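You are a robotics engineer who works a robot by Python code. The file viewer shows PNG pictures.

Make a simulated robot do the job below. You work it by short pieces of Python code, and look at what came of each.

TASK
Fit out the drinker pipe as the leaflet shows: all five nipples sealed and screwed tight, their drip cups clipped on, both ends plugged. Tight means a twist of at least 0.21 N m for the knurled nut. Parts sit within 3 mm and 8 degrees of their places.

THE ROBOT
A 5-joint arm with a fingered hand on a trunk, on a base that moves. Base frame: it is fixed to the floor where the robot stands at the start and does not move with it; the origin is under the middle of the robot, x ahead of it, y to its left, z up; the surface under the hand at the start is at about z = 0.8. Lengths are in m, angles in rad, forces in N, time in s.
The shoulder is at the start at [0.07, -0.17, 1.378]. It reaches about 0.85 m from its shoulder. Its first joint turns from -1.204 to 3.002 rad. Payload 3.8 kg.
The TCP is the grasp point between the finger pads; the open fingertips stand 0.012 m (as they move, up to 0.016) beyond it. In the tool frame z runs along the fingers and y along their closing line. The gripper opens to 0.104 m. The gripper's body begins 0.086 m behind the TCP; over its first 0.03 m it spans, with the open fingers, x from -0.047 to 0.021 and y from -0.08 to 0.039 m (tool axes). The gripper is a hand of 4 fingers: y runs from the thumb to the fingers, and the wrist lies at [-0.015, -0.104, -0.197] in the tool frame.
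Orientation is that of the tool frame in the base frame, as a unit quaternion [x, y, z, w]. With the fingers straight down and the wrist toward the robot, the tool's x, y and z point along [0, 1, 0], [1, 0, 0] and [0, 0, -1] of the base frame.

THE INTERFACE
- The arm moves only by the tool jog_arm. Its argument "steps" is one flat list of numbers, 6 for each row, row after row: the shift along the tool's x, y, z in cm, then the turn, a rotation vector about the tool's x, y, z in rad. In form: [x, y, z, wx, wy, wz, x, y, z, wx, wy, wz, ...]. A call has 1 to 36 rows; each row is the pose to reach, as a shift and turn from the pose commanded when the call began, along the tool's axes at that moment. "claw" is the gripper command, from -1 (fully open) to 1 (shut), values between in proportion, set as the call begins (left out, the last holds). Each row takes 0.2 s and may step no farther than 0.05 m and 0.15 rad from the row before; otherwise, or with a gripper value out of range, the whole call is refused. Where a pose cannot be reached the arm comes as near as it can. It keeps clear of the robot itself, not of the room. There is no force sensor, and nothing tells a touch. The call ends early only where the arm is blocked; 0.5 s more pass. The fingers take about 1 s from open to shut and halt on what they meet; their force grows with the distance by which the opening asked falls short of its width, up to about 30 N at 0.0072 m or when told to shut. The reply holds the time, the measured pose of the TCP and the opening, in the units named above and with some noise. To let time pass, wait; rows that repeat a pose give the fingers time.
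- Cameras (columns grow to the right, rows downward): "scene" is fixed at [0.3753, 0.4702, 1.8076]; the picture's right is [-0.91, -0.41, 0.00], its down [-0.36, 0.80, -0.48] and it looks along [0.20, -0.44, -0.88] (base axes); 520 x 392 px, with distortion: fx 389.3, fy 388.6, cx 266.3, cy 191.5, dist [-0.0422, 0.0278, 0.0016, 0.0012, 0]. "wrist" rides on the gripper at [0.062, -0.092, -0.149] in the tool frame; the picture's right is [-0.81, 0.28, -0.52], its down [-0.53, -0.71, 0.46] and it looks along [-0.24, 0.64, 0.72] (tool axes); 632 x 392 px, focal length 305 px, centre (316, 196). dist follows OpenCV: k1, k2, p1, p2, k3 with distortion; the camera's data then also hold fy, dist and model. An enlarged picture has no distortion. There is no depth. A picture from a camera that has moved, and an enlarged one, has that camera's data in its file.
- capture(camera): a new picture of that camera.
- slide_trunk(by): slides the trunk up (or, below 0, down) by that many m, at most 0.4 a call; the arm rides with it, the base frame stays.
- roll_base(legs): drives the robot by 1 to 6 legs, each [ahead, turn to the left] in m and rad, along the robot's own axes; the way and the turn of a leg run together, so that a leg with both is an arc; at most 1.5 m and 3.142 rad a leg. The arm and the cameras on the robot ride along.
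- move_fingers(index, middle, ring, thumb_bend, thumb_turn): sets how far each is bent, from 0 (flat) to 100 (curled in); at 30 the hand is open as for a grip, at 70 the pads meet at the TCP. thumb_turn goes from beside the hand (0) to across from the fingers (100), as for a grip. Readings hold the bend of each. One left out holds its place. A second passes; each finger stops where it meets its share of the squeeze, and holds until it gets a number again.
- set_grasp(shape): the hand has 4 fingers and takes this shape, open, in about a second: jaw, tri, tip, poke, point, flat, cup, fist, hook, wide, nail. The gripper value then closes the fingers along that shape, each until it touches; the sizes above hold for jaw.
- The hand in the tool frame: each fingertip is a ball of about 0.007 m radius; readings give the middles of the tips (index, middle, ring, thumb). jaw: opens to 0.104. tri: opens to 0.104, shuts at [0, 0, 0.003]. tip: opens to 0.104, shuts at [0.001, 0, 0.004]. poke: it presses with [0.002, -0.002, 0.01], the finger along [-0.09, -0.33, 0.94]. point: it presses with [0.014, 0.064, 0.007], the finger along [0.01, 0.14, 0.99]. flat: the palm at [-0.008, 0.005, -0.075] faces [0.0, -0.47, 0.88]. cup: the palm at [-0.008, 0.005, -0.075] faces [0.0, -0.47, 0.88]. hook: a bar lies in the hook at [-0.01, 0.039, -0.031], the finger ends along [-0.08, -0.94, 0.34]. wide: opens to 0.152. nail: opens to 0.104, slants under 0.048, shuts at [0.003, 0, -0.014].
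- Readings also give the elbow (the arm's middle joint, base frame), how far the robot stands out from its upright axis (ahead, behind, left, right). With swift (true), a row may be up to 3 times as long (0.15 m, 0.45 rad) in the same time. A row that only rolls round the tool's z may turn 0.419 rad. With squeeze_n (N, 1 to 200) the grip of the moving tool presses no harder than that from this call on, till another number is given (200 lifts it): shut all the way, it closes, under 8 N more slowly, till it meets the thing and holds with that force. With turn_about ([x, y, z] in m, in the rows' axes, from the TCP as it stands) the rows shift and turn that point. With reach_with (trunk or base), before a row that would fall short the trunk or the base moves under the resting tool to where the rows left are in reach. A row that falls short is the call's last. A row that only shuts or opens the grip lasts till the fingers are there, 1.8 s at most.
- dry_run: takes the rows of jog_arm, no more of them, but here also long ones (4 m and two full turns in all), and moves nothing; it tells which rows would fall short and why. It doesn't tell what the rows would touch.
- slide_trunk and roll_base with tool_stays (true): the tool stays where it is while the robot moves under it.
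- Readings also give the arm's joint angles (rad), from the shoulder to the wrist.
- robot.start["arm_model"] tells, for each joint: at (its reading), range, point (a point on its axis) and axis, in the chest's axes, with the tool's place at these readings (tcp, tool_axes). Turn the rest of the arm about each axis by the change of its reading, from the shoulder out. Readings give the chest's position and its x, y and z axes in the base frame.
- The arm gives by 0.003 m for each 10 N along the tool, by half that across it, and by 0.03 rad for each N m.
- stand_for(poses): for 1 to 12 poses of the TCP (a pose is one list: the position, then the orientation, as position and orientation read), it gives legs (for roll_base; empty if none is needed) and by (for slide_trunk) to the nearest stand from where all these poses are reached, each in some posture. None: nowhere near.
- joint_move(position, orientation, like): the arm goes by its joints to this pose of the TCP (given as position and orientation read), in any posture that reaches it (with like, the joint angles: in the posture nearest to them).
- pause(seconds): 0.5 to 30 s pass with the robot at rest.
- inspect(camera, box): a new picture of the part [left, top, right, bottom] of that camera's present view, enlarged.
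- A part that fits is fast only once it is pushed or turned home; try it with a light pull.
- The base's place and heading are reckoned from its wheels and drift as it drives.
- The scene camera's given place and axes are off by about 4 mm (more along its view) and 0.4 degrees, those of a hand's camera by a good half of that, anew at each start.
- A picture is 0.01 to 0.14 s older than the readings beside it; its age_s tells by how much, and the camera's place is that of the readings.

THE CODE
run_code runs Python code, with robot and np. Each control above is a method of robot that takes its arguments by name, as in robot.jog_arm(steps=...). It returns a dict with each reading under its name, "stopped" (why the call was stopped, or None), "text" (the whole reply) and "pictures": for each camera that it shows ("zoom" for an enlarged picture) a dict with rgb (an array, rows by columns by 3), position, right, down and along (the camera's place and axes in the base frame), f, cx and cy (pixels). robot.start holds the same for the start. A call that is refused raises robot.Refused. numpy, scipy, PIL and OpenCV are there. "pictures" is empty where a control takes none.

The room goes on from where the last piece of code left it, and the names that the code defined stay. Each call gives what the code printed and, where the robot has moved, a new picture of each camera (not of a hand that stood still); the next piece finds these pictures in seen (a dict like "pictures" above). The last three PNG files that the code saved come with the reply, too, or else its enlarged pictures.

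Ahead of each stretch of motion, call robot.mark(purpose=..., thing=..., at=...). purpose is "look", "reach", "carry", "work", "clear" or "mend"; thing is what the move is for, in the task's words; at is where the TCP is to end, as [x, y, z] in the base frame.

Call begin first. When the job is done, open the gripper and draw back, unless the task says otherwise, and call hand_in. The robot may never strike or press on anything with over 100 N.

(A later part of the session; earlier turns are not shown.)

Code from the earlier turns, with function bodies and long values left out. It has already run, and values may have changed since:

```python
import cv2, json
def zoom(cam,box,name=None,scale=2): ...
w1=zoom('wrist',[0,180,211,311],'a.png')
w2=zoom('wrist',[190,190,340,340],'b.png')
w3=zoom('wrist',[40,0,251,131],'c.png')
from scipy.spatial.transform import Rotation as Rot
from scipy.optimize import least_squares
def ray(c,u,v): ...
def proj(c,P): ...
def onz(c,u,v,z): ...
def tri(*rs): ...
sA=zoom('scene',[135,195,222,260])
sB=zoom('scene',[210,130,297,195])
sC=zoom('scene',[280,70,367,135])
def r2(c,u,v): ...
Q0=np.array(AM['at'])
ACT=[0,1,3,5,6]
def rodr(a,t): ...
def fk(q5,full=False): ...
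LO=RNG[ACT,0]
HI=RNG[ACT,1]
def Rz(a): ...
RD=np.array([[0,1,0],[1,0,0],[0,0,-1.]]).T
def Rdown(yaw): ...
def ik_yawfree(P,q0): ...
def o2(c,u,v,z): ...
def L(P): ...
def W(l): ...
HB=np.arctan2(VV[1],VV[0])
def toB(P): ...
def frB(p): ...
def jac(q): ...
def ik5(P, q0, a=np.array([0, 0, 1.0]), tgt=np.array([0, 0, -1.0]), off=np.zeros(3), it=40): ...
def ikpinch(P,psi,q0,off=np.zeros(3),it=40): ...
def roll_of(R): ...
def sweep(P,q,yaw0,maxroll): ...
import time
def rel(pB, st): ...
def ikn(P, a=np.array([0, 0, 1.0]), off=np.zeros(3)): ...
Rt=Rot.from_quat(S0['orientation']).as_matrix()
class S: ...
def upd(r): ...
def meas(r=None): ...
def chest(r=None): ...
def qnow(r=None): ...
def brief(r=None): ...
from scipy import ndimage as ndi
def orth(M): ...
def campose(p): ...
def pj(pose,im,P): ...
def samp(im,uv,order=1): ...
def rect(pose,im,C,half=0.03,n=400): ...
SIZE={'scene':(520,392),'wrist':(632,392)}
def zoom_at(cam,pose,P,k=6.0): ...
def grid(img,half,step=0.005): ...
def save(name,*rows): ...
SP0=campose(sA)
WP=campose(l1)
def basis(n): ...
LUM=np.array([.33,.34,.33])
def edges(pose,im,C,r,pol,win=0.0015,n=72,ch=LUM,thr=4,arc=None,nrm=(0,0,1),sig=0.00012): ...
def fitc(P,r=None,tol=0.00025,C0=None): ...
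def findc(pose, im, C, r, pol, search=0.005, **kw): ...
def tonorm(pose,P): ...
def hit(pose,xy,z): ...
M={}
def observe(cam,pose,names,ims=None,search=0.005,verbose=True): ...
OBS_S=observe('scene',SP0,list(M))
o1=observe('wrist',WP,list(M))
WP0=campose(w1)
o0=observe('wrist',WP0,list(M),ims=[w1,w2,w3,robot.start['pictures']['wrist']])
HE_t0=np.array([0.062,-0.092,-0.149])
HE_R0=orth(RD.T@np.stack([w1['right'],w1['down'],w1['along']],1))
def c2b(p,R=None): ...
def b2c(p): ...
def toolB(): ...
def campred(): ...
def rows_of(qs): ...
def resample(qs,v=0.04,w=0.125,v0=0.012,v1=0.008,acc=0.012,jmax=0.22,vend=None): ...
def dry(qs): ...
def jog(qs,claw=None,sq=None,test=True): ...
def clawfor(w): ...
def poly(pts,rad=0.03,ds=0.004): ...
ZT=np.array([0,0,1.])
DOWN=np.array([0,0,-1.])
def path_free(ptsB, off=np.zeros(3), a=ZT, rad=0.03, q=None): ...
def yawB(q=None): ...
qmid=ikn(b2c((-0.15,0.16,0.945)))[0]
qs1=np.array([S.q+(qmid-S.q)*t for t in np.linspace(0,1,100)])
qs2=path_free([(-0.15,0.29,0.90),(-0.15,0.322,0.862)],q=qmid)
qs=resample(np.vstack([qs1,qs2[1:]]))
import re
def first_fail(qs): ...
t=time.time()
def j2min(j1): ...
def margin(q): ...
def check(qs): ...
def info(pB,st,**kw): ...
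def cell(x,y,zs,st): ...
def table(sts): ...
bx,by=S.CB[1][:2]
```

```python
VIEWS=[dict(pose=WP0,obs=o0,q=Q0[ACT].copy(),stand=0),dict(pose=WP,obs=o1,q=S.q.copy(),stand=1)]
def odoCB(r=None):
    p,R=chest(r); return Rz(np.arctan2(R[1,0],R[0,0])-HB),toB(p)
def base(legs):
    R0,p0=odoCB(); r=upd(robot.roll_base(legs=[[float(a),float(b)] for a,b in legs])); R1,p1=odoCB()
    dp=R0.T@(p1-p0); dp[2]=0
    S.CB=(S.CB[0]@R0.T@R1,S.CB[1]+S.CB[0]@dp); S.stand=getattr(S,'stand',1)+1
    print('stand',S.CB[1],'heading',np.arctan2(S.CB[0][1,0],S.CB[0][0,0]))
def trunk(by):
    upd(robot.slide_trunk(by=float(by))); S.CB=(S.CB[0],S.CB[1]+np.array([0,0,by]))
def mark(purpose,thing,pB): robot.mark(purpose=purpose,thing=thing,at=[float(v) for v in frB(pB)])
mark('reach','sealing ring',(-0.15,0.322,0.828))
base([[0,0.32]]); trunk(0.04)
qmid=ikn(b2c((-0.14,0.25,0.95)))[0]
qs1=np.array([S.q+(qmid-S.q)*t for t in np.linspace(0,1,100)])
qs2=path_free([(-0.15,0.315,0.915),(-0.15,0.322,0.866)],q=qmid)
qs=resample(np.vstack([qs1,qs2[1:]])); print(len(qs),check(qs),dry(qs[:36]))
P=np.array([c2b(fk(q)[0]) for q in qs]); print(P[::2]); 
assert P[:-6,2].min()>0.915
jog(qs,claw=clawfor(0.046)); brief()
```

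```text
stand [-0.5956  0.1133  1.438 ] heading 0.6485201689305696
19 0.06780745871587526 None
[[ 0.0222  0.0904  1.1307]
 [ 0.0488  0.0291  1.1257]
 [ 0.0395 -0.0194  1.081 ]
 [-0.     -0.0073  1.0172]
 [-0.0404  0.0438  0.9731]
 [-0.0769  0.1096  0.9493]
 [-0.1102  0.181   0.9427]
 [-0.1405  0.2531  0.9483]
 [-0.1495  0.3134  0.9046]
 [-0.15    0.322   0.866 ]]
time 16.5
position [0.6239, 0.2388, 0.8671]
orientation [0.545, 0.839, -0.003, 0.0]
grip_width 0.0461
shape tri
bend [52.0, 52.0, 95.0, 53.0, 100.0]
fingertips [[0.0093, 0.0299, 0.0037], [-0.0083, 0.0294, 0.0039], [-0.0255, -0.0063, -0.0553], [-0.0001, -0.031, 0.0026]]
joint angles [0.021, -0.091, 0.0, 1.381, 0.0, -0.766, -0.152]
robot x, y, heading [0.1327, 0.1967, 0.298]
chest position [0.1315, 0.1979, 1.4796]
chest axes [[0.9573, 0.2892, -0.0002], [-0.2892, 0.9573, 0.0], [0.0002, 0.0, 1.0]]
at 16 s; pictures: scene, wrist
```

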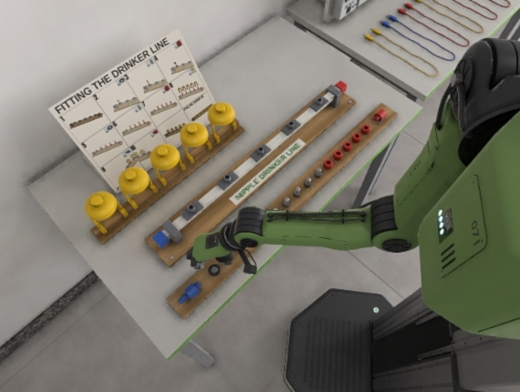

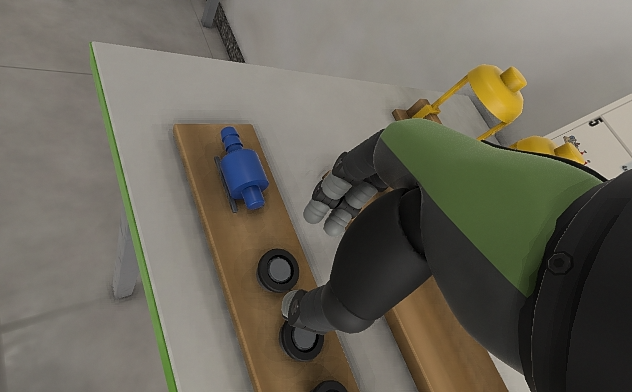

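```python
print(S.q,toolB()[0],toB(S.r['position']))
WP=campred(); print(WP[1],campose(seen['wrist'])[1])
a=zoom_at('wrist',WP,(-0.15,0.322,0.825),k=5); b=zoom_at('scene',SP0,(-0.15,0.322,0.84))
p,R=toolB(); c=zoom_at('wrist',WP,p+R@np.array([0,0.03,0.003]),k=5); d=zoom_at('wrist',WP,p+R@np.array([0,-0.03,0.003]),k=5)
def dot(im,pose,P,col=(0,255,0),r=0.0):
    o=np.ascontiguousarray(im['rgb']) if isinstance(im,dict) else im
    for Q in np.atleast_2d(P):
        u=pj(pose,im,Q)-.5; cv2.circle(o,(int(round(u[0]*16)),int(round(u[1]*16))),24,col,-1,cv2.LINE_AA,4)
        if r:
            v=Q-pose[1]; e1,e2=basis(v); th=np.linspace(0,2*np.pi,40)[:,None]
            cv2.polylines(o,[np.round((pj(pose,im,Q+r*(np.cos(th)*e1+np.sin(th)*e2))-.5)*16).astype(np.int32)],True,col,1,cv2.LINE_AA,4)
    im['rgb']=o
    return o
def cp(im): d=dict(im); d['rgb']=im['rgb'].copy(); return d
tips=p+np.array(S.r['fingertips'])@R.T
save('a.png',[a['rgb'],dot(cp(b),SP0,tips,r=0.007)],[dot(cp(c),WP,tips,r=0.007),dot(cp(d),WP,tips,r=0.007)])
o2_=observe('wrist',WP,list(M),search=0.008)
```

```text
[ 0.0162 -0.0918  1.3828 -0.7589 -0.1525] [-0.15   0.322  0.866] [-0.1476  0.3173  0.8671]
[-0.2592  0.3022  1.015 ] [-0.2563  0.2964  1.0184]
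   peg1 d mm [-1.93  3.2 ] r 8.65 n 53
   peg2 d mm [-1.8   4.09] r 8.79 n 35
at 16 s; pictures: a.png
```

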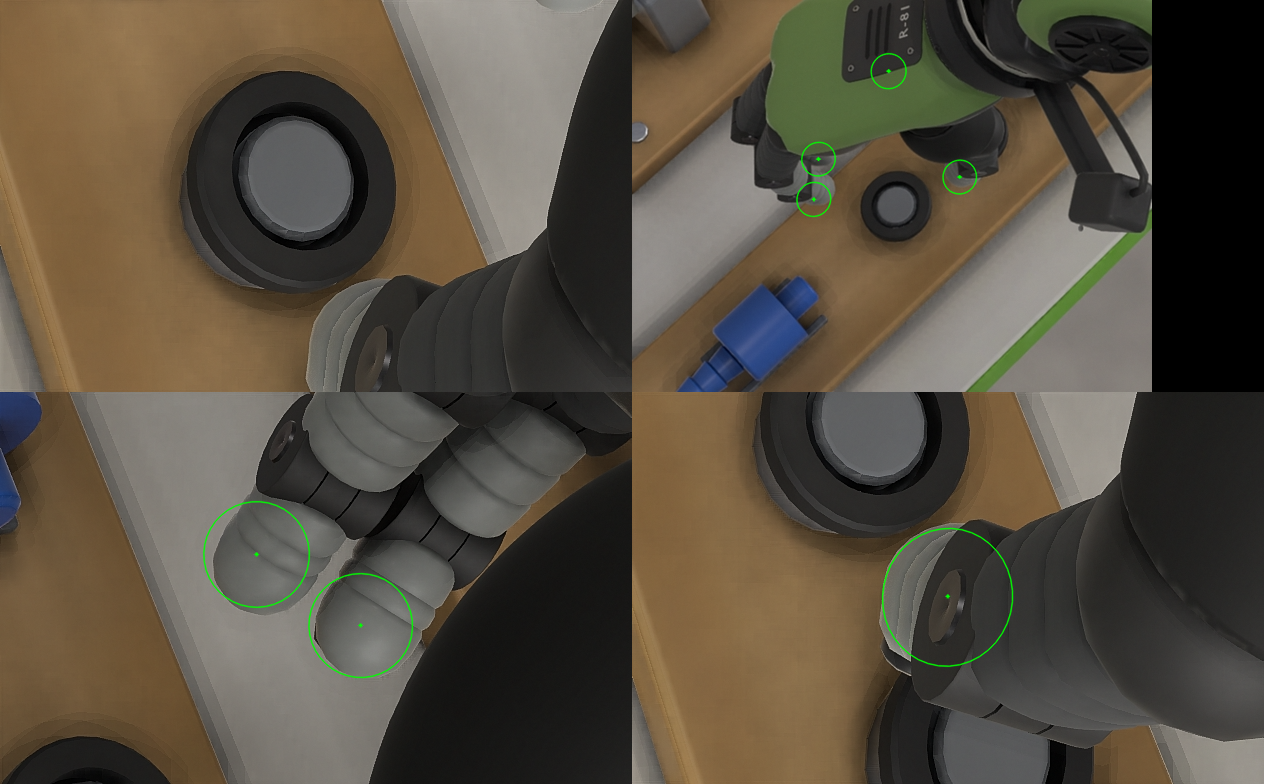

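```python
C=np.array([-0.1519,0.3252,0.825]); a6=zoom_at('wrist',WP,C)
C2=np.array([-0.1495,0.3222,0.825]); b6=zoom_at('scene',SP0,C2)
def gam(x,g=0.55): return (255*(x/255.)**g).astype(np.uint8)
save('a.png',[grid(gam(rect(WP,a6,C,0.025,600)),0.025),grid(gam(rect(SP0,b6,C2,0.025,600)),0.025)])
print('cam rel',WP[1]-C, SP0[1]-C2)
for r_,pol in ((0.0104,1),(0.0152,1)):
    f=findc(WP,a6,C,r_,pol,search=0.002,thr=2); print('wrist',r_,f[0],f[1],len(f[2]))
    f=findc(SP0,b6,C2,r_,pol,search=0.002,thr=2,sig=0.00025); print('scene',r_,f[0],f[1],len(f[2]))
```

```text
cam rel [-0.1073 -0.023   0.19  ] [-0.3117  0.1255  0.9826]
wrist 0.0104 [-0.1509  0.3254  0.825 ] 0.010462778152077376 71
scene 0.0104 [-0.1495  0.3223  0.825 ] 0.010504830422955698 71
wrist 0.0152 [-0.1508  0.3256  0.825 ] 0.014825110913495374 51
scene 0.0152 [-0.1501  0.3225  0.825 ] 0.015654527770990148 62
at 16 s; pictures: a.png
```

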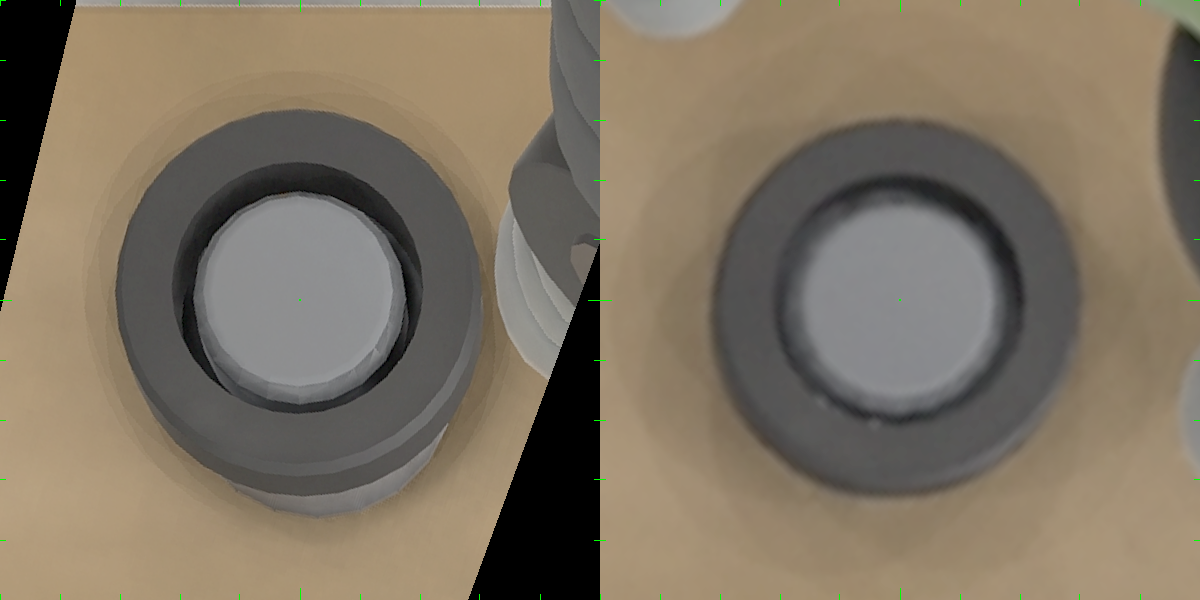

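```python
S.HE=(HE_R0.copy(),np.array([0.0629,-0.0916,-0.149]))
for i in range(5):
    M['ring%d'%(i+1)]=[np.array([-0.15,0.322-0.046*i,0.825]),0.0105,1,LUM]
    M.pop('peg%d'%(i+1),None)
def observe(cam,pose,names,ims=None,search=0.005,verbose=True,nmin=30):
    out={}
    for nme in names:
        C,r,pol,ch=M[nme][:4]
        im=zoom_at(cam,pose,C)
        if im is None: continue
        f=findc(pose,im,C,r,pol,search=search,ch=ch,sig=0.00025 if cam=='scene' else 0.00012,thr=2.5)
        if f is None or len(f[2])<nmin: continue
        out[nme]=tonorm(pose,f[2])
        if verbose: print('  ',nme,'d mm',np.round((f[0]-C)[:2]*1e3,2),'r',round(f[1]*1e3,2),'n',len(f[2]))
    return out
def cres(pose,xy,C,r):
    return np.linalg.norm(hit(pose,xy,C[2])[:,:2]-C[:2],axis=1)-r
def dpose(pose,d,about):
    R=Rot.from_rotvec(d[3:]).as_matrix(); return R@pose[0],about+R@(pose[1]-about)+d[:3]
def pnp(pose,obs,about,st=(0.005,0.005,0.0015),sr=(0.004,0.004,0.008)):
    def f(d):
        ps=dpose(pose,d,about)
        return np.concatenate([cres(ps,xy,M[k][0],M[k][1])/0.0003 for k,xy in obs.items()]+[d[:3]/np.array(st),d[3:]/np.array(sr)])
    s=least_squares(f,np.zeros(6),x_scale=1e-3,loss='soft_l1',f_scale=3); d=s.x; ps=dpose(pose,d,about)
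    return d,ps,{k:round(float(np.sqrt(np.mean(cres(ps,xy,M[k][0],M[k][1])**2)))*1e3,2) for k,xy in obs.items()}
def locate(names,search=0.005,apply=True,verbose=True,**kw):
    pose=campred(); obs=observe('wrist',pose,names,search=search,verbose=verbose)
    d,ps,res=pnp(pose,obs,toolB()[0],**kw)
    print('locate: dt mm',np.round(d[:3]*1e3,2),'drot deg',np.round(np.degrees(d[3:]),2),'rms',res)
    VIEWS.append(dict(pose=pose,obs=obs,q=S.q.copy(),stand=S.stand,CB=(S.CB[0].copy(),S.CB[1].copy()),r=S.log[-1]))
    if apply: S.CB=(S.CB[0],S.CB[1]+d[:3])
    return d,ps
def blank(): save('a.png',np.zeros((4,4,3),np.uint8))
OBS_S={k:v for k,v in OBS_S.items() if k in M}
d,ps=locate(['ring1','ring2','ring3'],search=0.006)
G_RING=np.array([0,0.0005,0.003])
qs=resample(path_free([(-0.15,0.322,0.85),(-0.15,0.322,0.8238)],off=G_RING,rad=0.01),v=0.02,v1=0.005)
jog(qs)
def grip(claw,sq=None):
    kw=dict(steps=[0,0,0,0,0,0],claw=float(claw))
    if sq is not None: kw['squeeze_n']=float(sq)
    r=upd(robot.jog_arm(**kw)); print('width',r['grip_width'],'bend',r['bend'],'tips',r['fingertips']); return r
p,R=toolB(); WP=campred(); a=zoom_at('wrist',WP,(-0.15,0.322,0.825),k=4); b=zoom_at('scene',SP0,(-0.15,0.322,0.83))
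save('a.png',[a['rgb'],b['rgb']]); print(toB(S.r['position']),p)
```

```text
ring1 d mm [-1.24  4.34] r 10.46 n 72
   ring2 d mm [-1.3   4.86] r 10.49 n 42
locate: dt mm [ 0.48 -4.5   1.53] drot deg [-0.07  0.14  0.09] rms {'ring1': 0.05, 'ring2': 0.07}
[-0.1495  0.3205  0.8265] [-0.1504  0.3217  0.8268]
at 18 s; pictures: scene, wrist, a.png
```

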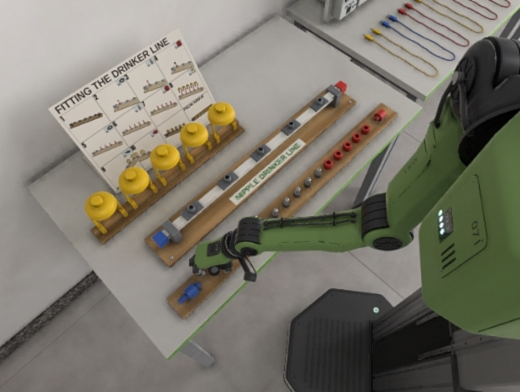

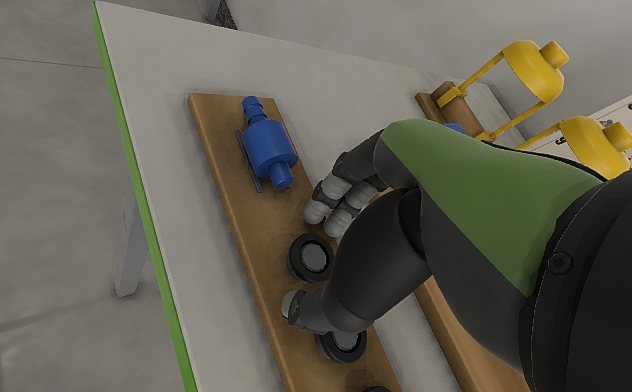

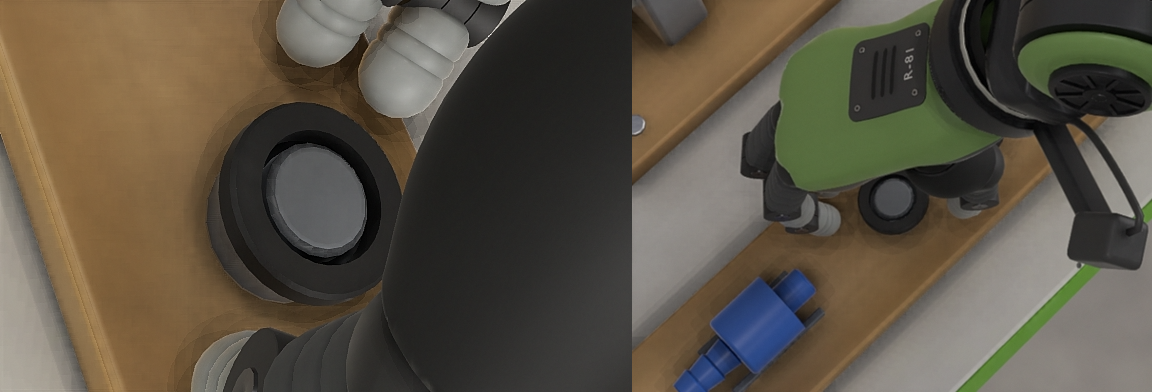

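```python
d,ps=locate(['ring1','ring2'],search=0.003,apply=False)
grip(1,8)
d,ps=locate(['ring1','ring2'],search=0.003,apply=False)
p,R=toolB(); WP=campred(); a=zoom_at('wrist',WP,(-0.15,0.322,0.825),k=4); b=zoom_at('scene',SP0,(-0.15,0.322,0.83))
tips=p+np.array(S.r['fingertips'])@R.T
save('a.png',[dot(cp(a),WP,tips,r=0.007),dot(cp(b),SP0,tips,r=0.007)])
```

```text
ring1 d mm [ 1.15 -0.32] r 10.55 n 68
   ring2 d mm [ 1.12 -0.17] r 10.61 n 38
locate: dt mm [-1.07  0.31 -0.1 ] drot deg [-0.05  0.16  0.07] rms {'ring1': 0.05, 'ring2': 0.07}
width 0.0228 bend [62.0, 61.0, 95.0, 60.0, 100.0] tips [[0.0094, 0.0169, 0.0044], [-0.0097, 0.0194, 0.0038], [-0.0255, -0.0063, -0.0553], [0.0001, -0.0208, 0.0027]]
   ring1 d mm [ 1.58 -2.18] r 10.49 n 65
   ring2 d mm [ 0.94 -0.41] r 10.58 n 49
locate: dt mm [-4.3   1.53  3.93] drot deg [-0.13  1.2   0.86] rms {'ring1': 0.22, 'ring2': 0.23}
at 19 s; pictures: scene, wrist, a.png
```

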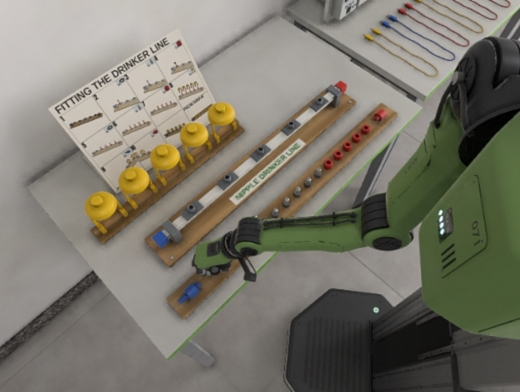

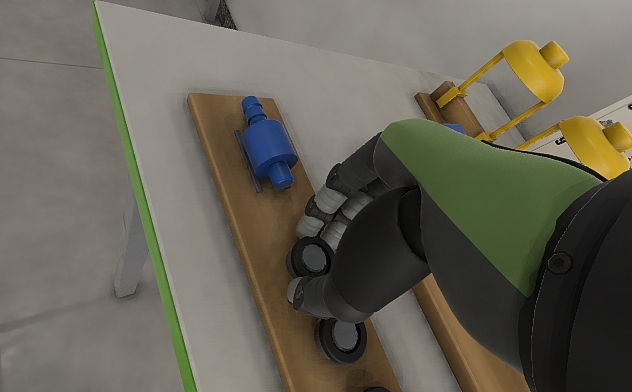

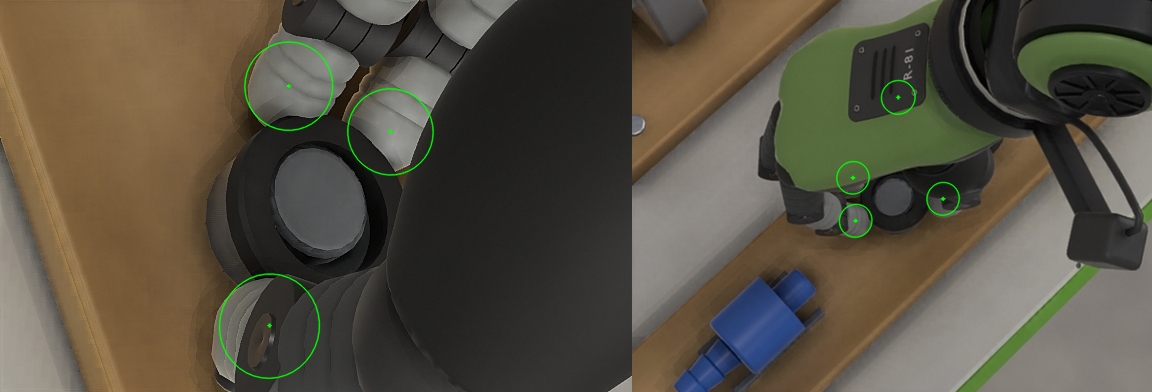

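```python
VIEWS.pop()
mark('carry','sealing ring',(0,0.26,0.885))
qs=resample(path_free([(-0.15,0.322,0.85),(-0.12,0.31,0.915),(0,0.26,0.925),(0,0.26,0.905)],off=G_RING,rad=[0.012,0.04,0.02]),v0=0.004)
jog(qs); print(S.r['grip_width'],S.r['fingertips'])
p,R=toolB(); WP=campred(); a=zoom_at('wrist',WP,(0,0.26,0.9),k=4); b=zoom_at('scene',SP0,(0,0.26,0.9))
save('a.png',[a['rgb'],b['rgb']]); print(toB(S.r['position']),p)
```

```text
0.0232 [[0.0087, 0.0164, 0.0031], [-0.0088, 0.0173, 0.0035], [-0.0248, -0.0049, -0.0643], [0.0003, -0.0203, 0.0026]]
[-0.0015  0.2581  0.9047] [-0.0005  0.2598  0.908 ]
at 21 s; pictures: scene, wrist, a.png
```

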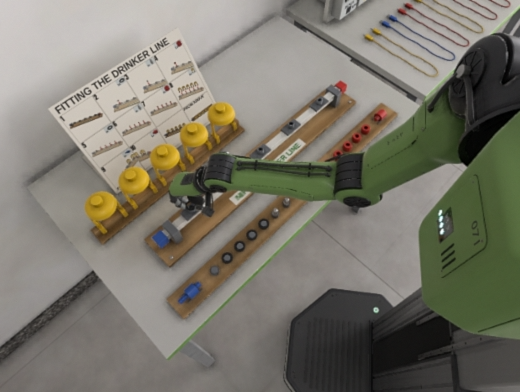

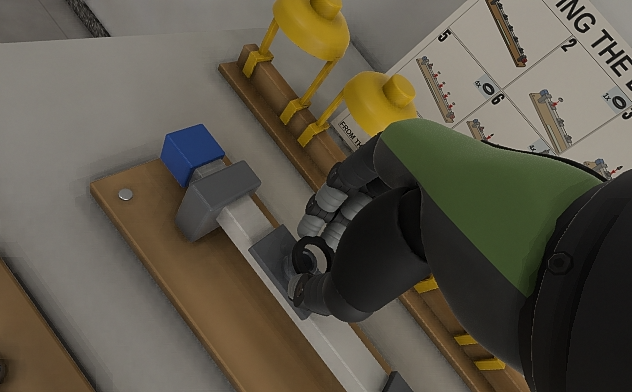

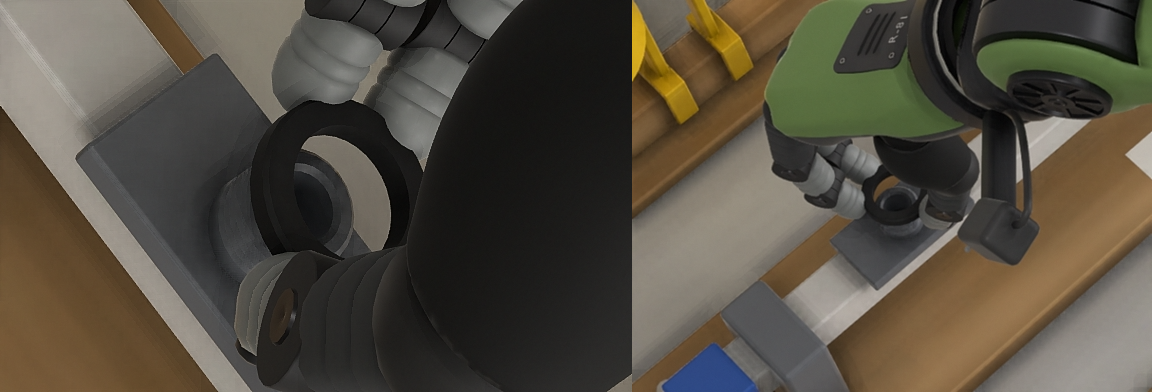

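```python
def up(im,k=2,g=0.6,crop=None):
    d=dict(im); a=im['rgb']
    if crop is not None:
        l,t,r_,b_=[int(v) for v in crop]; l=max(l,0);t=max(t,0); a=a[t:b_,l:r_]; d['cx']=d['cx']-l; d['cy']=d['cy']-t
    d['rgb']=np.ascontiguousarray(gam(cv2.resize(a,None,fx=k,fy=k,interpolation=cv2.INTER_CUBIC),g)); d['f']=im['f']*k; d['cx']=d['cx']*k; d['cy']=d['cy']*k; return d
def around(im,pose,P,half,n=600,g=0.6):
    u=pj(pose,im,P); s=im['f']*half/((np.asarray(P)-pose[1])@pose[0][:,2]); k=n/(2*s)
    Mx=np.array([[k,0,n/2-k*u[0]+0.5*k-0.5],[0,k,n/2-k*u[1]+0.5*k-0.5]])
    d=dict(im); d['rgb']=np.ascontiguousarray(gam(cv2.warpAffine(im['rgb'],Mx,(n,n),flags=cv2.INTER_CUBIC),g))
    d['f']=im['f']*k; d['cx']=im['cx']*k+n/2-k*u[0]; d['cy']=im['cy']*k+n/2-k*u[1]; return d
def circ(C,r,nrm=(0,0,1),n=60):
    a,b=basis(nrm); th=np.linspace(0,2*np.pi,n,endpoint=False)[:,None]; return np.asarray(C)+r*(np.cos(th)*a+np.sin(th)*b)
def pts(im,pose,P,col=(0,255,0),s=14):
    for u in pj(pose,im,np.atleast_2d(P))-.5:
        if np.all(np.abs(u)<1e4): cv2.circle(im['rgb'],(int(round(u[0]*16)),int(round(u[1]*16))),s,col,-1,cv2.LINE_AA,4)
def seg(A,B,n=25): return np.linspace(np.asarray(A,float),np.asarray(B,float),n)
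def platepts(y):
    c=[(-0.015,y-0.024,0.874),(0.015,y-0.024,0.874),(0.015,y+0.024,0.874),(-0.015,y+0.024,0.874)]
    return np.vstack([seg(c[i],c[(i+1)%4]) for i in range(4)])
Cr=p+R@(G_RING+[0,0,-0.001]); a=zoom_at('wrist',WP,(0,0.26,0.9),k=5)
out=[]
for im,ps in ((a,WP),(b,SP0)):
    v=around(im,ps,(0,0.26,0.898),0.027)
    pts(v,ps,circ(Cr,0.0105)); pts(v,ps,circ(Cr,0.0145)); pts(v,ps,circ((0,0.26,0.889),0.0059),(255,0,0)); pts(v,ps,circ((0,0.26,0.889),0.00985),(255,0,0)); pts(v,ps,platepts(0.26),(255,255,0))
    out.append(v['rgb'])
save('a.png',out)
```

```text
at 21 s; pictures: a.png
```

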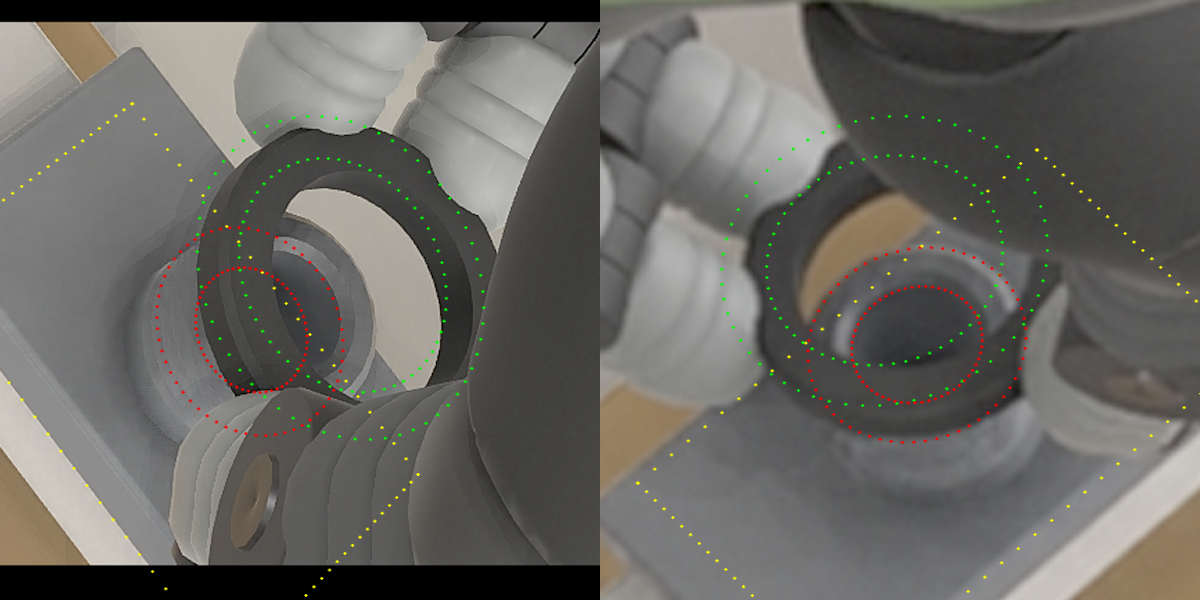

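```python
OBS_S.update(observe('scene',SP0,['ring2','ring3','ring4','ring5'],search=0.002))
# joint adjustment: scene pose, wrist poses, heights
VV_=[v for v in VIEWS]
def unpack(x):
    return dict(seat=(x[0],x[1]),nut=(x[2],x[3]),ring=(x[4],x[5]))
def kind(k): return k.rstrip('12345')
def fba(x):
    m=unpack(x); res=[]
    views=[(SP0,OBS_S,0.004,0.007)]+[(v['pose'],v['obs'],0.004,0.005) for v in VV_]
    for i,(ps,obs,st_,sr_) in enumerate(views):
        d=x[6+6*i:12+6*i]; p2=dpose(ps,d,ps[1])
        for k,xy in obs.items():
            if k not in M: continue
            z,r=m[kind(k)]; res.append(cres(p2,xy,np.r_[M[k][0][:2],z],r)/0.0004)
        res+= [d[:3]/np.array([st_,st_,0.004 if i==0 else 0.002]),d[3:]/sr_]
    return np.concatenate(res)
x0=np.r_[0.889,0.0059,0.829,0.00665,0.825,0.0105,np.zeros(6*(1+len(VV_)))]
s=least_squares(fba,x0,x_scale=1e-3,loss='soft_l1',f_scale=2); print(s.x[:6]); print(s.x[6:].reshape(-1,6)*1e3)
cov=np.linalg.inv(s.jac.T@s.jac); print('sd',np.sqrt(np.diag(cov))[:12]*1e3)
SP=dpose(SP0,s.x[6:12],SP0[1]); PW0=dpose(WP0,s.x[12:18],WP0[1]); zs=s.x[0]
out=[grid(gam(rect(PW0,w2,(0,-0.26,zs-0.015),0.03,600),0.7),0.03),grid(gam(rect(PW0,w3,(0,0,zs-0.015),0.03,600),0.7),0.03)]
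out2=[grid(gam(rect(SP,sC,(0,-0.26,zs-0.015),0.03,600),0.7),0.03),grid(gam(rect(SP,sA,(0,0.26,zs-0.015),0.03,600),0.7),0.03)]
save('a.png',out,out2)
```

```text
ring2 d mm [0.43 0.44] r 10.51 n 72
   ring3 d mm [0.33 0.64] r 10.5 n 70
   ring4 d mm [0.34 0.65] r 10.49 n 72
   ring5 d mm [0.12 0.75] r 10.51 n 71
[0.8891 0.0059 0.8293 0.0067 0.8244 0.0105]
[[ 2.8284 -5.4793  4.9655  4.7162  4.8067  2.8772]
 [ 1.2832 -0.0698 -2.2655  3.0899  0.6831  0.8343]
 [-1.2105  2.7183 -0.001   1.8165  1.7879 -0.9964]
 [ 0.4176 -4.2215  1.249  -2.1377  0.6409  0.6428]
 [-0.8549  0.3026 -0.275  -0.6867  2.0256  0.901 ]]
sd [1.0861 0.0142 1.0857 0.0166 1.0872 0.0215 0.9577 0.4953 1.1773 0.5283 0.8689 0.2466]
at 21 s; pictures: a.png
```

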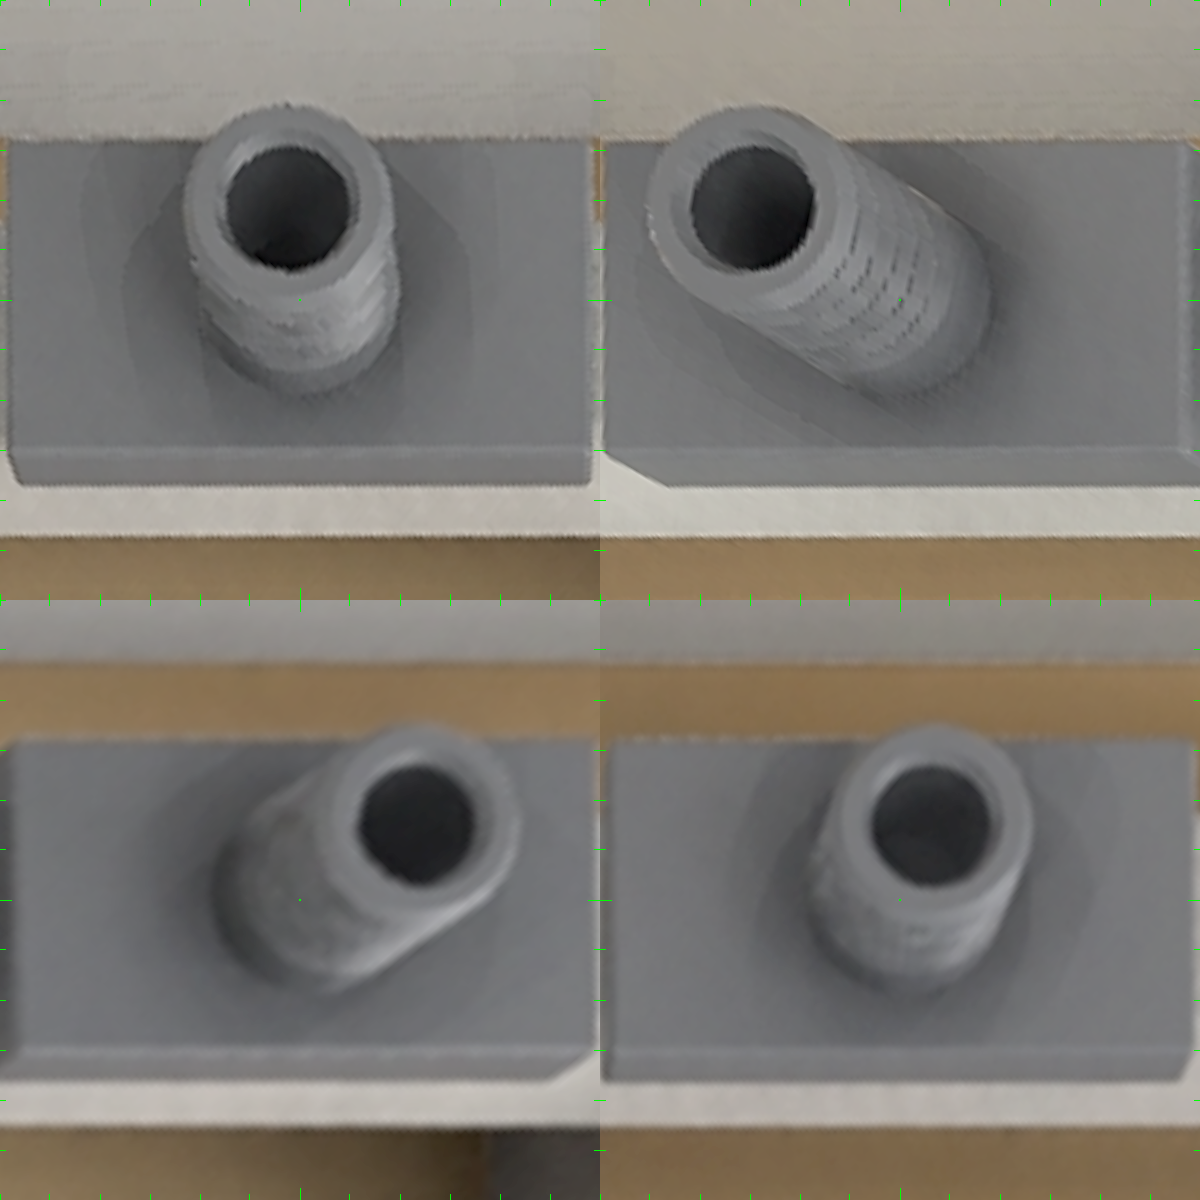

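```python
M['seat1'][0][2]
for k in M:
    if k.startswith('ring'): M[k][0][2]=0.8244
    if k.startswith('nut'): M[k][0][2]=0.8293; M[k][1]=0.00668
    if k.startswith('seat'): M[k][0][2]=0.8891; M[k][1]=0.00593
def prof(pose,im,A,B,n=400,wid=None):
    P=np.linspace(A,B,n); 
    I=np.nanmean([samp(im,pj(pose,im,P+np.array(wid)*t)) for t in np.linspace(-1,1,21)],0)
    G=np.linalg.norm(ndi.gaussian_filter1d(np.nan_to_num(I),2,axis=0,order=1),axis=1)
    ks=[k for k in range(4,n-4) if G[k]>0.8 and G[k]==G[k-4:k+5].max()]
    return [(np.round(P[k]*1e3,2).tolist(),round(float(G[k]),1),np.round(np.nan_to_num(I[min(k+8,n-1)])).astype(int).tolist()) for k in ks]
def pr(t,l,ax):
    print(t,' | '.join('%.2f g%.0f %s'%(p[ax],g,c) for p,g,c in l))
pr('w3 x z=.87',prof(PW0,w3,(-0.04,-0.06,0.87),(0.04,-0.06,0.87),800,(0,0.01,0)),0)
pr('w2 x z=.87',prof(PW0,w2,(-0.04,-0.21,0.87),(0.04,-0.21,0.87),800,(0,0.005,0)),0)
pr('sB x z=.87',prof(SP,sB,(-0.04,0.06,0.87),(0.04,0.06,0.87),800,(0,0.01,0)),0)
pr('w1 x z=.815',prof(PW0,w1,(-0.125,-0.115,0.815),(-0.02,-0.115,0.815),1000,(0,0.002,0)),0)
pr('sB x z=.815',prof(SP,sB,(-0.125,0.02,0.815),(-0.02,0.02,0.815),1000,(0,0.01,0)),0)
print('label corners',[tri((PW0[1],PW0[0]@np.array([(u/2-w1['cx'])/w1['f'],(v/2-w1['cy'])/w1['f'],1])/np.linalg.norm([(u/2-w1['cx'])/w1['f'],(v/2-w1['cy'])/w1['f'],1])),(PW0[1]+[0,0,1],np.array([1.,0,0])))[0] for u,v in []])
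def hitpx(pose,im,u,v,z): return hit(pose,np.array([[(u-im['cx'])/im['f'],(v-im['cy'])/im['f']]]),z)[0]
def raypx(pose,im,u,v):
    d=pose[0]@np.array([(u-im['cx'])/im['f'],(v-im['cy'])/im['f'],1]); return pose[1],d/np.linalg.norm(d)
for z in (0.81,0.815,0.82): print(z,'label',hitpx(PW0,w1,814/2,129/2,z),hitpx(PW0,w1,953/2,55/2,z),'screws',hitpx(SP,sA,431/2,749/2,z),hitpx(SP,sC,828/2,381/2,z))
def mosaic(k=3,cols=(0,1),rows=(0,1,2)):
    Wd,H=SIZE['wrist']; out=np.zeros((H*k,Wd*k,3),np.uint8); f=304.7*k; cx,cy=316.*k,196.*k
    for c in cols:
        for r_ in rows:
            z=robot.inspect(camera='wrist',box=[c*Wd/k,r_*H/k,(c+1)*Wd/k,(r_+1)*H/k])['pictures']['zoom']
            s=f/z['f']; Mx=np.array([[s,0,cx-s*z['cx']+0.5*s-0.5],[0,s,cy-s*z['cy']+0.5*s-0.5]])
            w=cv2.warpAffine(z['rgb'],Mx,(Wd*k,H*k),flags=cv2.INTER_LINEAR,borderMode=cv2.BORDER_REPLICATE)
            out[r_*H:(r_+1)*H,c*Wd:(c+1)*Wd]=w[r_*H:(r_+1)*H,c*Wd:(c+1)*Wd]
    return dict(rgb=out,f=f,cx=cx,cy=cy)
mz=mosaic(); save('a.png',mz['rgb'][200:,:1264])
```

```text
w3 x z=.87 -30.69 g1 [121, 94, 62] | -27.68 g1 [112, 87, 57] | -21.58 g27 [172, 168, 157] | -11.56 g4 [191, 187, 178] | -10.66 g1 [189, 185, 176] | -9.76 g4 [178, 174, 164] | 10.36 g19 [123, 97, 64] | 18.77 g5 [107, 101, 91] | 19.67 g3 [112, 107, 99] | 22.18 g1 [118, 113, 104] | 26.28 g1 [126, 120, 110] | 27.28 g1 [131, 125, 114] | 30.19 g1 [135, 128, 118]
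code33:9: RuntimeWarning: Mean of empty slice
  I=np.nanmean([samp(im,pj(pose,im,P+np.array(wid)*t)) for t in np.linspace(-1,1,21)],0)
w2 x z=.87 -31.89 g2 [123, 97, 65] | -29.39 g1 [118, 93, 63] | -28.39 g1 [113, 89, 60] | -21.48 g24 [168, 162, 151] | -11.56 g4 [185, 180, 172] | -10.66 g1 [186, 183, 174] | -9.66 g4 [172, 170, 161] | 10.46 g18 [113, 89, 59] | 18.87 g5 [104, 98, 91] | 22.28 g1 [113, 109, 103] | 25.18 g38 [0, 0, 0]
sB x z=.87 -20.58 g16 [174, 169, 160] | -11.26 g3 [196, 193, 186] | -9.56 g3 [180, 177, 170] | 10.66 g14 [103, 81, 55] | 25.88 g2 [102, 95, 85] | 27.08 g1 [105, 101, 95] | 32.69 g1 [121, 116, 109] | 34.19 g1 [125, 120, 113] | 36.50 g1 [132, 127, 119]
w1 x z=.815 -117.54 g4 [112, 92, 67] | -116.38 g17 [60, 57, 51] | -114.70 g3 [84, 81, 75] | -113.96 g3 [91, 88, 81] | -112.91 g2 [97, 94, 87] | -111.34 g3 [115, 111, 103] | -109.55 g2 [125, 120, 111] | -65.93 g2 [102, 99, 92] | -61.31 g2 [76, 74, 69] | -59.62 g5 [75, 62, 43] | -58.89 g2 [86, 70, 50] | -55.63 g2 [116, 89, 55] | -54.58 g5 [128, 99, 65] | -53.32 g1 [127, 98, 65] | -52.69 g1 [125, 97, 65] | -51.01 g34 [0, 0, 0]
sB x z=.815 -118.48 g2 [114, 97, 77] | -117.43 g3 [97, 92, 86] | -113.12 g1 [114, 111, 106] | -110.60 g2 [131, 127, 120] | -107.45 g1 [140, 135, 129] | -67.09 g1 [104, 100, 95] | -64.98 g1 [93, 91, 86] | -60.47 g4 [79, 64, 45] | -58.68 g2 [98, 78, 55] | -57.21 g2 [113, 90, 63] | -54.47 g3 [152, 121, 84] | -53.11 g2 [139, 109, 74] | -50.69 g12 [182, 175, 164] | -43.86 g7 [133, 141, 121] | -40.92 g1 [123, 136, 113] | -37.45 g5 [88, 109, 79] | -34.82 g7 [133, 143, 122] | -29.88 g8 [77, 100, 69] | -27.36 g13 [178, 176, 165] | -20.63 g15 [113, 89, 64]
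label corners []
0.81 label [-0.0491 -0.1481  0.81  ] [-0.0188 -0.1479  0.81  ] screws [-0.0376  0.3795  0.81  ] [-0.0371 -0.3859  0.81  ]
0.815 label [-0.0508 -0.15    0.815 ] [-0.0209 -0.1497  0.815 ] screws [-0.0397  0.3798  0.815 ] [-0.0392 -0.3818  0.815 ]
0.82 label [-0.0526 -0.1518  0.82  ] [-0.0231 -0.1515  0.82  ] screws [-0.0418  0.3801  0.82  ] [-0.0413 -0.3777  0.82  ]
at 21 s; pictures: a.png
```

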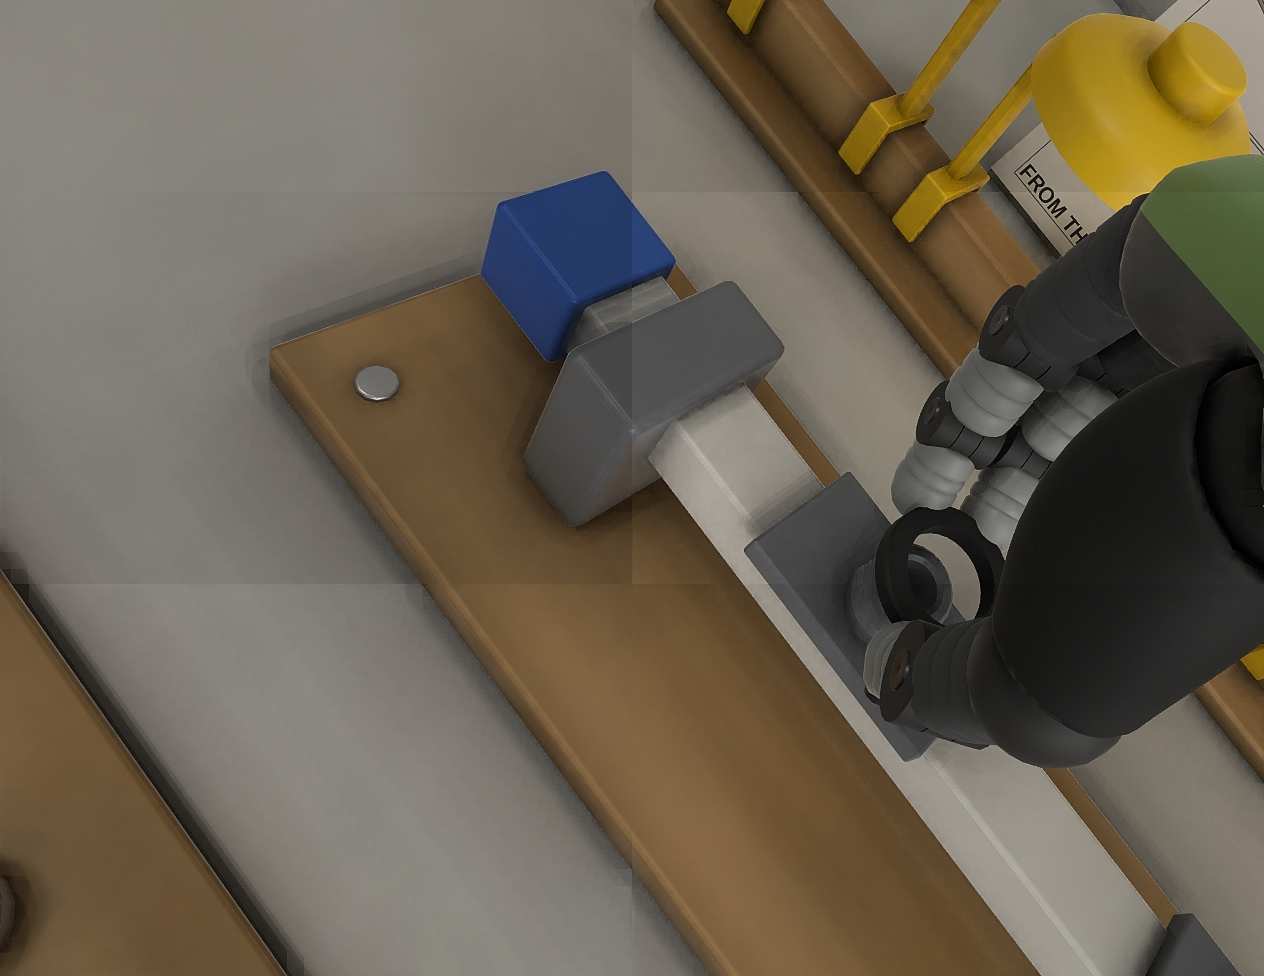

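```python
from matplotlib.path import Path as MPath
```

```text
Traceback (most recent call last):
  File "code34", line 2, in <module>
    from matplotlib.path import Path as MPath
ModuleNotFoundError: No module named 'matplotlib'
at 21 s; pictures: none, as the robot has not moved
```

```python
HANDPOLY=np.array([(395,108),(370,128),(338,148),(322,172),(296,205),(286,238),(280,285),(283,308),(320,326),(350,328),(388,316),(435,286),(468,322),(530,392),(632,392),(632,150),(560,145),(440,110)],np.float32)
def masked(im,uv,extra=()):
    full=(uv-np.array([im['cx'],im['cy']]))/im['f']*304.7+np.array([316,196])
    m=np.zeros(len(uv),bool)
    for poly_ in (HANDPOLY,)+tuple(extra):
        m|=np.array([cv2.pointPolygonTest(np.asarray(poly_,np.float32),(float(a),float(b)),False)>=0 for a,b in full])
    return m
YS=[0.26,0.13,0,-0.13,-0.26]
def line_model(cam):
    L_=[]  # name, A, B, rho, outward dir, polarity (brightness change going outward)
    X=np.array([1.,0,0]);Y=np.array([0,1.,0])
    L_.append(('pipe_nb',(-0.0099,-0.315,0.8491),(-0.0099,0.315,0.8491),0.001,-X,-1))
    for y0,y1 in ((-0.225,-0.165),(-0.095,-0.035),(0.035,0.095),(0.165,0.225),(0.295,0.315),(-0.315,-0.295)):
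        L_.append(('pipe_ft',(0.0098,y0,0.869),(0.0098,y1,0.869),0.001,X,-1))
    for y in YS:
        L_.append(('pl_ft',(0.015,y-0.027,0.8742),(0.015,y-0.014,0.8742),0.0008,X,1))
        L_.append(('pl_ft',(0.015,y+0.014,0.8742),(0.015,y+0.027,0.8742),0.0008,X,1))
        L_.append(('pl_nb',(-0.015,y-0.027,0.8694),(-0.015,y+0.027,0.8694),0.0008,-X,1))
        for s in (1,-1):
            ye=y+s*0.0284
            if s*(cam[1]-ye)<0: L_.append(('pl_endt',(-0.013,ye,0.8742),(0.004,ye,0.8742),0.0008,s*Y,1))
    L_+=[('lab_n',(-0.0508,-0.148,0.815),(-0.0508,0.148,0.815),0,-X,-1),('lab_f',(-0.0208,-0.148,0.815),(-0.0208,0.148,0.815),0,X,-1),
         ('lab_l',(-0.049,0.15,0.815),(-0.023,0.15,0.815),0,Y,-1),('lab_r',(-0.049,-0.15,0.815),(-0.023,-0.15,0.815),0,-Y,-1)]
    return L_
def lres(pose,xy,ln):
    A,B=np.array(ln[1]),np.array(ln[2]); t=(B-A)/np.linalg.norm(B-A); d=np.c_[xy,np.ones(len(xy))]@pose[0].T
    n=np.cross(d,t); n/=np.linalg.norm(n,axis=1)[:,None]; n*=np.sign(n@ln[4])[:,None]
    return n@(pose[1]-A)-ln[3]
def line_obs(pose,im,win,extra=(),step=0.002,wrist=True,maxd=0.45):
    out=[]
    for ln in line_model(pose[1]):
        A,B=np.array(ln[1]),np.array(ln[2]); Ln=np.linalg.norm(B-A); t=(B-A)/Ln; P=seg(A,B,max(4,int(Ln/step)))
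        d=P-pose[1]; n=np.cross(d,t); n/=np.linalg.norm(n,axis=1)[:,None]; n*=np.sign(n@ln[4])[:,None]
        ok=(d@pose[0][:,2]>0.05)&((np.linalg.norm(d,axis=1)<maxd)|(not wrist)); P=P[ok]+n[ok]*ln[3]; n=n[ok]
        if len(P)==0: continue
        uv=pj(pose,im,P); H,Wd=im['rgb'].shape[:2]
        ok=(uv[:,0]>3)&(uv[:,0]<Wd-3)&(uv[:,1]>3)&(uv[:,1]<H-3)
        if wrist: ok&=~masked(im,uv,extra)
        P,n=P[ok],n[ok]
        if len(P)<3: continue
        ss=np.arange(-win,win,0.00005); I=samp(im,pj(pose,im,P[:,None]+n[:,None]*ss[None,:,None]))@LUM
        ok=~np.isnan(I).any(1); G=ndi.gaussian_filter1d(np.nan_to_num(I),4,axis=1,order=1,mode='nearest')*ln[5]*10
        k=G[:,1:-1].argmax(1)+1; i=np.arange(len(P)); g=G[i,k]; dn=G[i,k-1]-2*g+G[i,k+1]
        sub=np.where(dn<0,0.5*(G[i,k-1]-G[i,k+1])/np.minimum(dn,-1e-9),0); ok&=(g>6)&(k>2)&(k<len(ss)-3)
        if ok.sum()>=3: out.append((ln,tonorm(pose,(P+n*(ss[k]+sub*0.00005)[:,None])[ok])))
    return out
def pnp2(pose,obs,lobs,about,d0=None,st=(0.005,0.005,0.002),sr=(0.005,0.005,0.008),fs=1.0):
    wt=[1/max(1,np.sqrt(len(xy)/15)) for ln,xy in lobs]
    def f(d):
        ps=dpose(pose,d,about)
        r=[cres(ps,xy,M[k][0],M[k][1])/0.0003 for k,xy in obs.items()]+[lres(ps,xy,ln)/0.0003 for (ln,xy) in lobs]
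        w=np.concatenate([np.ones(len(xy)) for xy in obs.values()]+[np.full(len(xy),w_) for (ln,xy),w_ in zip(lobs,wt)])
        r=np.concatenate(r); r=np.sign(r)*fs*np.sqrt(np.log1p((r/fs)**2))*w
        return np.r_[r,d[:3]/np.array(st),d[3:]/np.array(sr)]
    s=least_squares(f,np.zeros(6) if d0 is None else d0,x_scale=1e-3); return s.x,np.sqrt(np.diag(np.linalg.inv(s.jac.T@s.jac)))
def locate2(im=None,names=(),d0=None,extra=(),apply=False,wins=(0.005,0.002,0.0009),verbose=True,**kw):
    pose=campred(); about=toolB()[0]; im=im or mosaic(); d=np.zeros(6) if d0 is None else np.array(d0,float); obs={}
    for i,win in enumerate(wins):
        ps=dpose(pose,d,about); lobs=line_obs(ps,im,win,extra)
        if i==1 and names: obs=observe('wrist',ps,names,search=0.002,verbose=verbose)
        d,sd=pnp2(pose,obs,lobs,about,d,fs=max(1,win/0.001),**kw)
    ps=dpose(pose,d,about)
    print('locate2 dt',np.round(d[:3]*1e3,2),'rot',np.round(np.degrees(d[3:]),2),'sd',np.round(sd[:3]*1e3,2))
    if verbose: print('   ',' '.join('%s:%.2f(%d)'%(ln[0],np.median(lres(ps,xy,ln))*1e3,len(xy)) for ln,xy in lobs),{k:round(float(np.sqrt(np.mean(cres(ps,xy,M[k][0],M[k][1])**2)))*1e3,2) for k,xy in obs.items()})
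    VIEWS.append(dict(pose=ps,pred=pose,obs=obs,lobs=lobs,q=S.q.copy(),stand=S.stand,CB=(S.CB[0].copy(),S.CB[1].copy()),r=S.log[-1],d=d))
    if apply: S.CB=(S.CB[0],S.CB[1]+d[:3])
    return d,ps
d,ps=locate2(mz,d0=[-0.001,-0.0017,-0.003,0,0,0])
v=around(a,ps,(0,0.26,0.898),0.027)
pts(v,ps,circ((0,0.26,0.8891),0.00593),(255,0,0)); pts(v,ps,circ((0,0.26,0.8895),0.00985),(255,0,0))
v2=around(b,SP,(0,0.26,0.898),0.027)
pts(v2,SP,circ((0,0.26,0.8891),0.00593),(255,0,0)); pts(v2,SP,circ((0,0.26,0.8895),0.00985),(255,0,0))
save('a.png',[v['rgb'],v2['rgb']])
```

```text
locate2 dt [-1.82  0.71 -2.78] rot [-0.03  0.52 -0.14] sd [0.38 0.18 0.59]
    pipe_nb:-0.08(73) pipe_ft:0.04(18) pipe_ft:0.06(10) pl_nb:0.15(19) pl_endt:0.01(8) pl_ft:-0.06(6) {}
at 21 s; pictures: a.png
```

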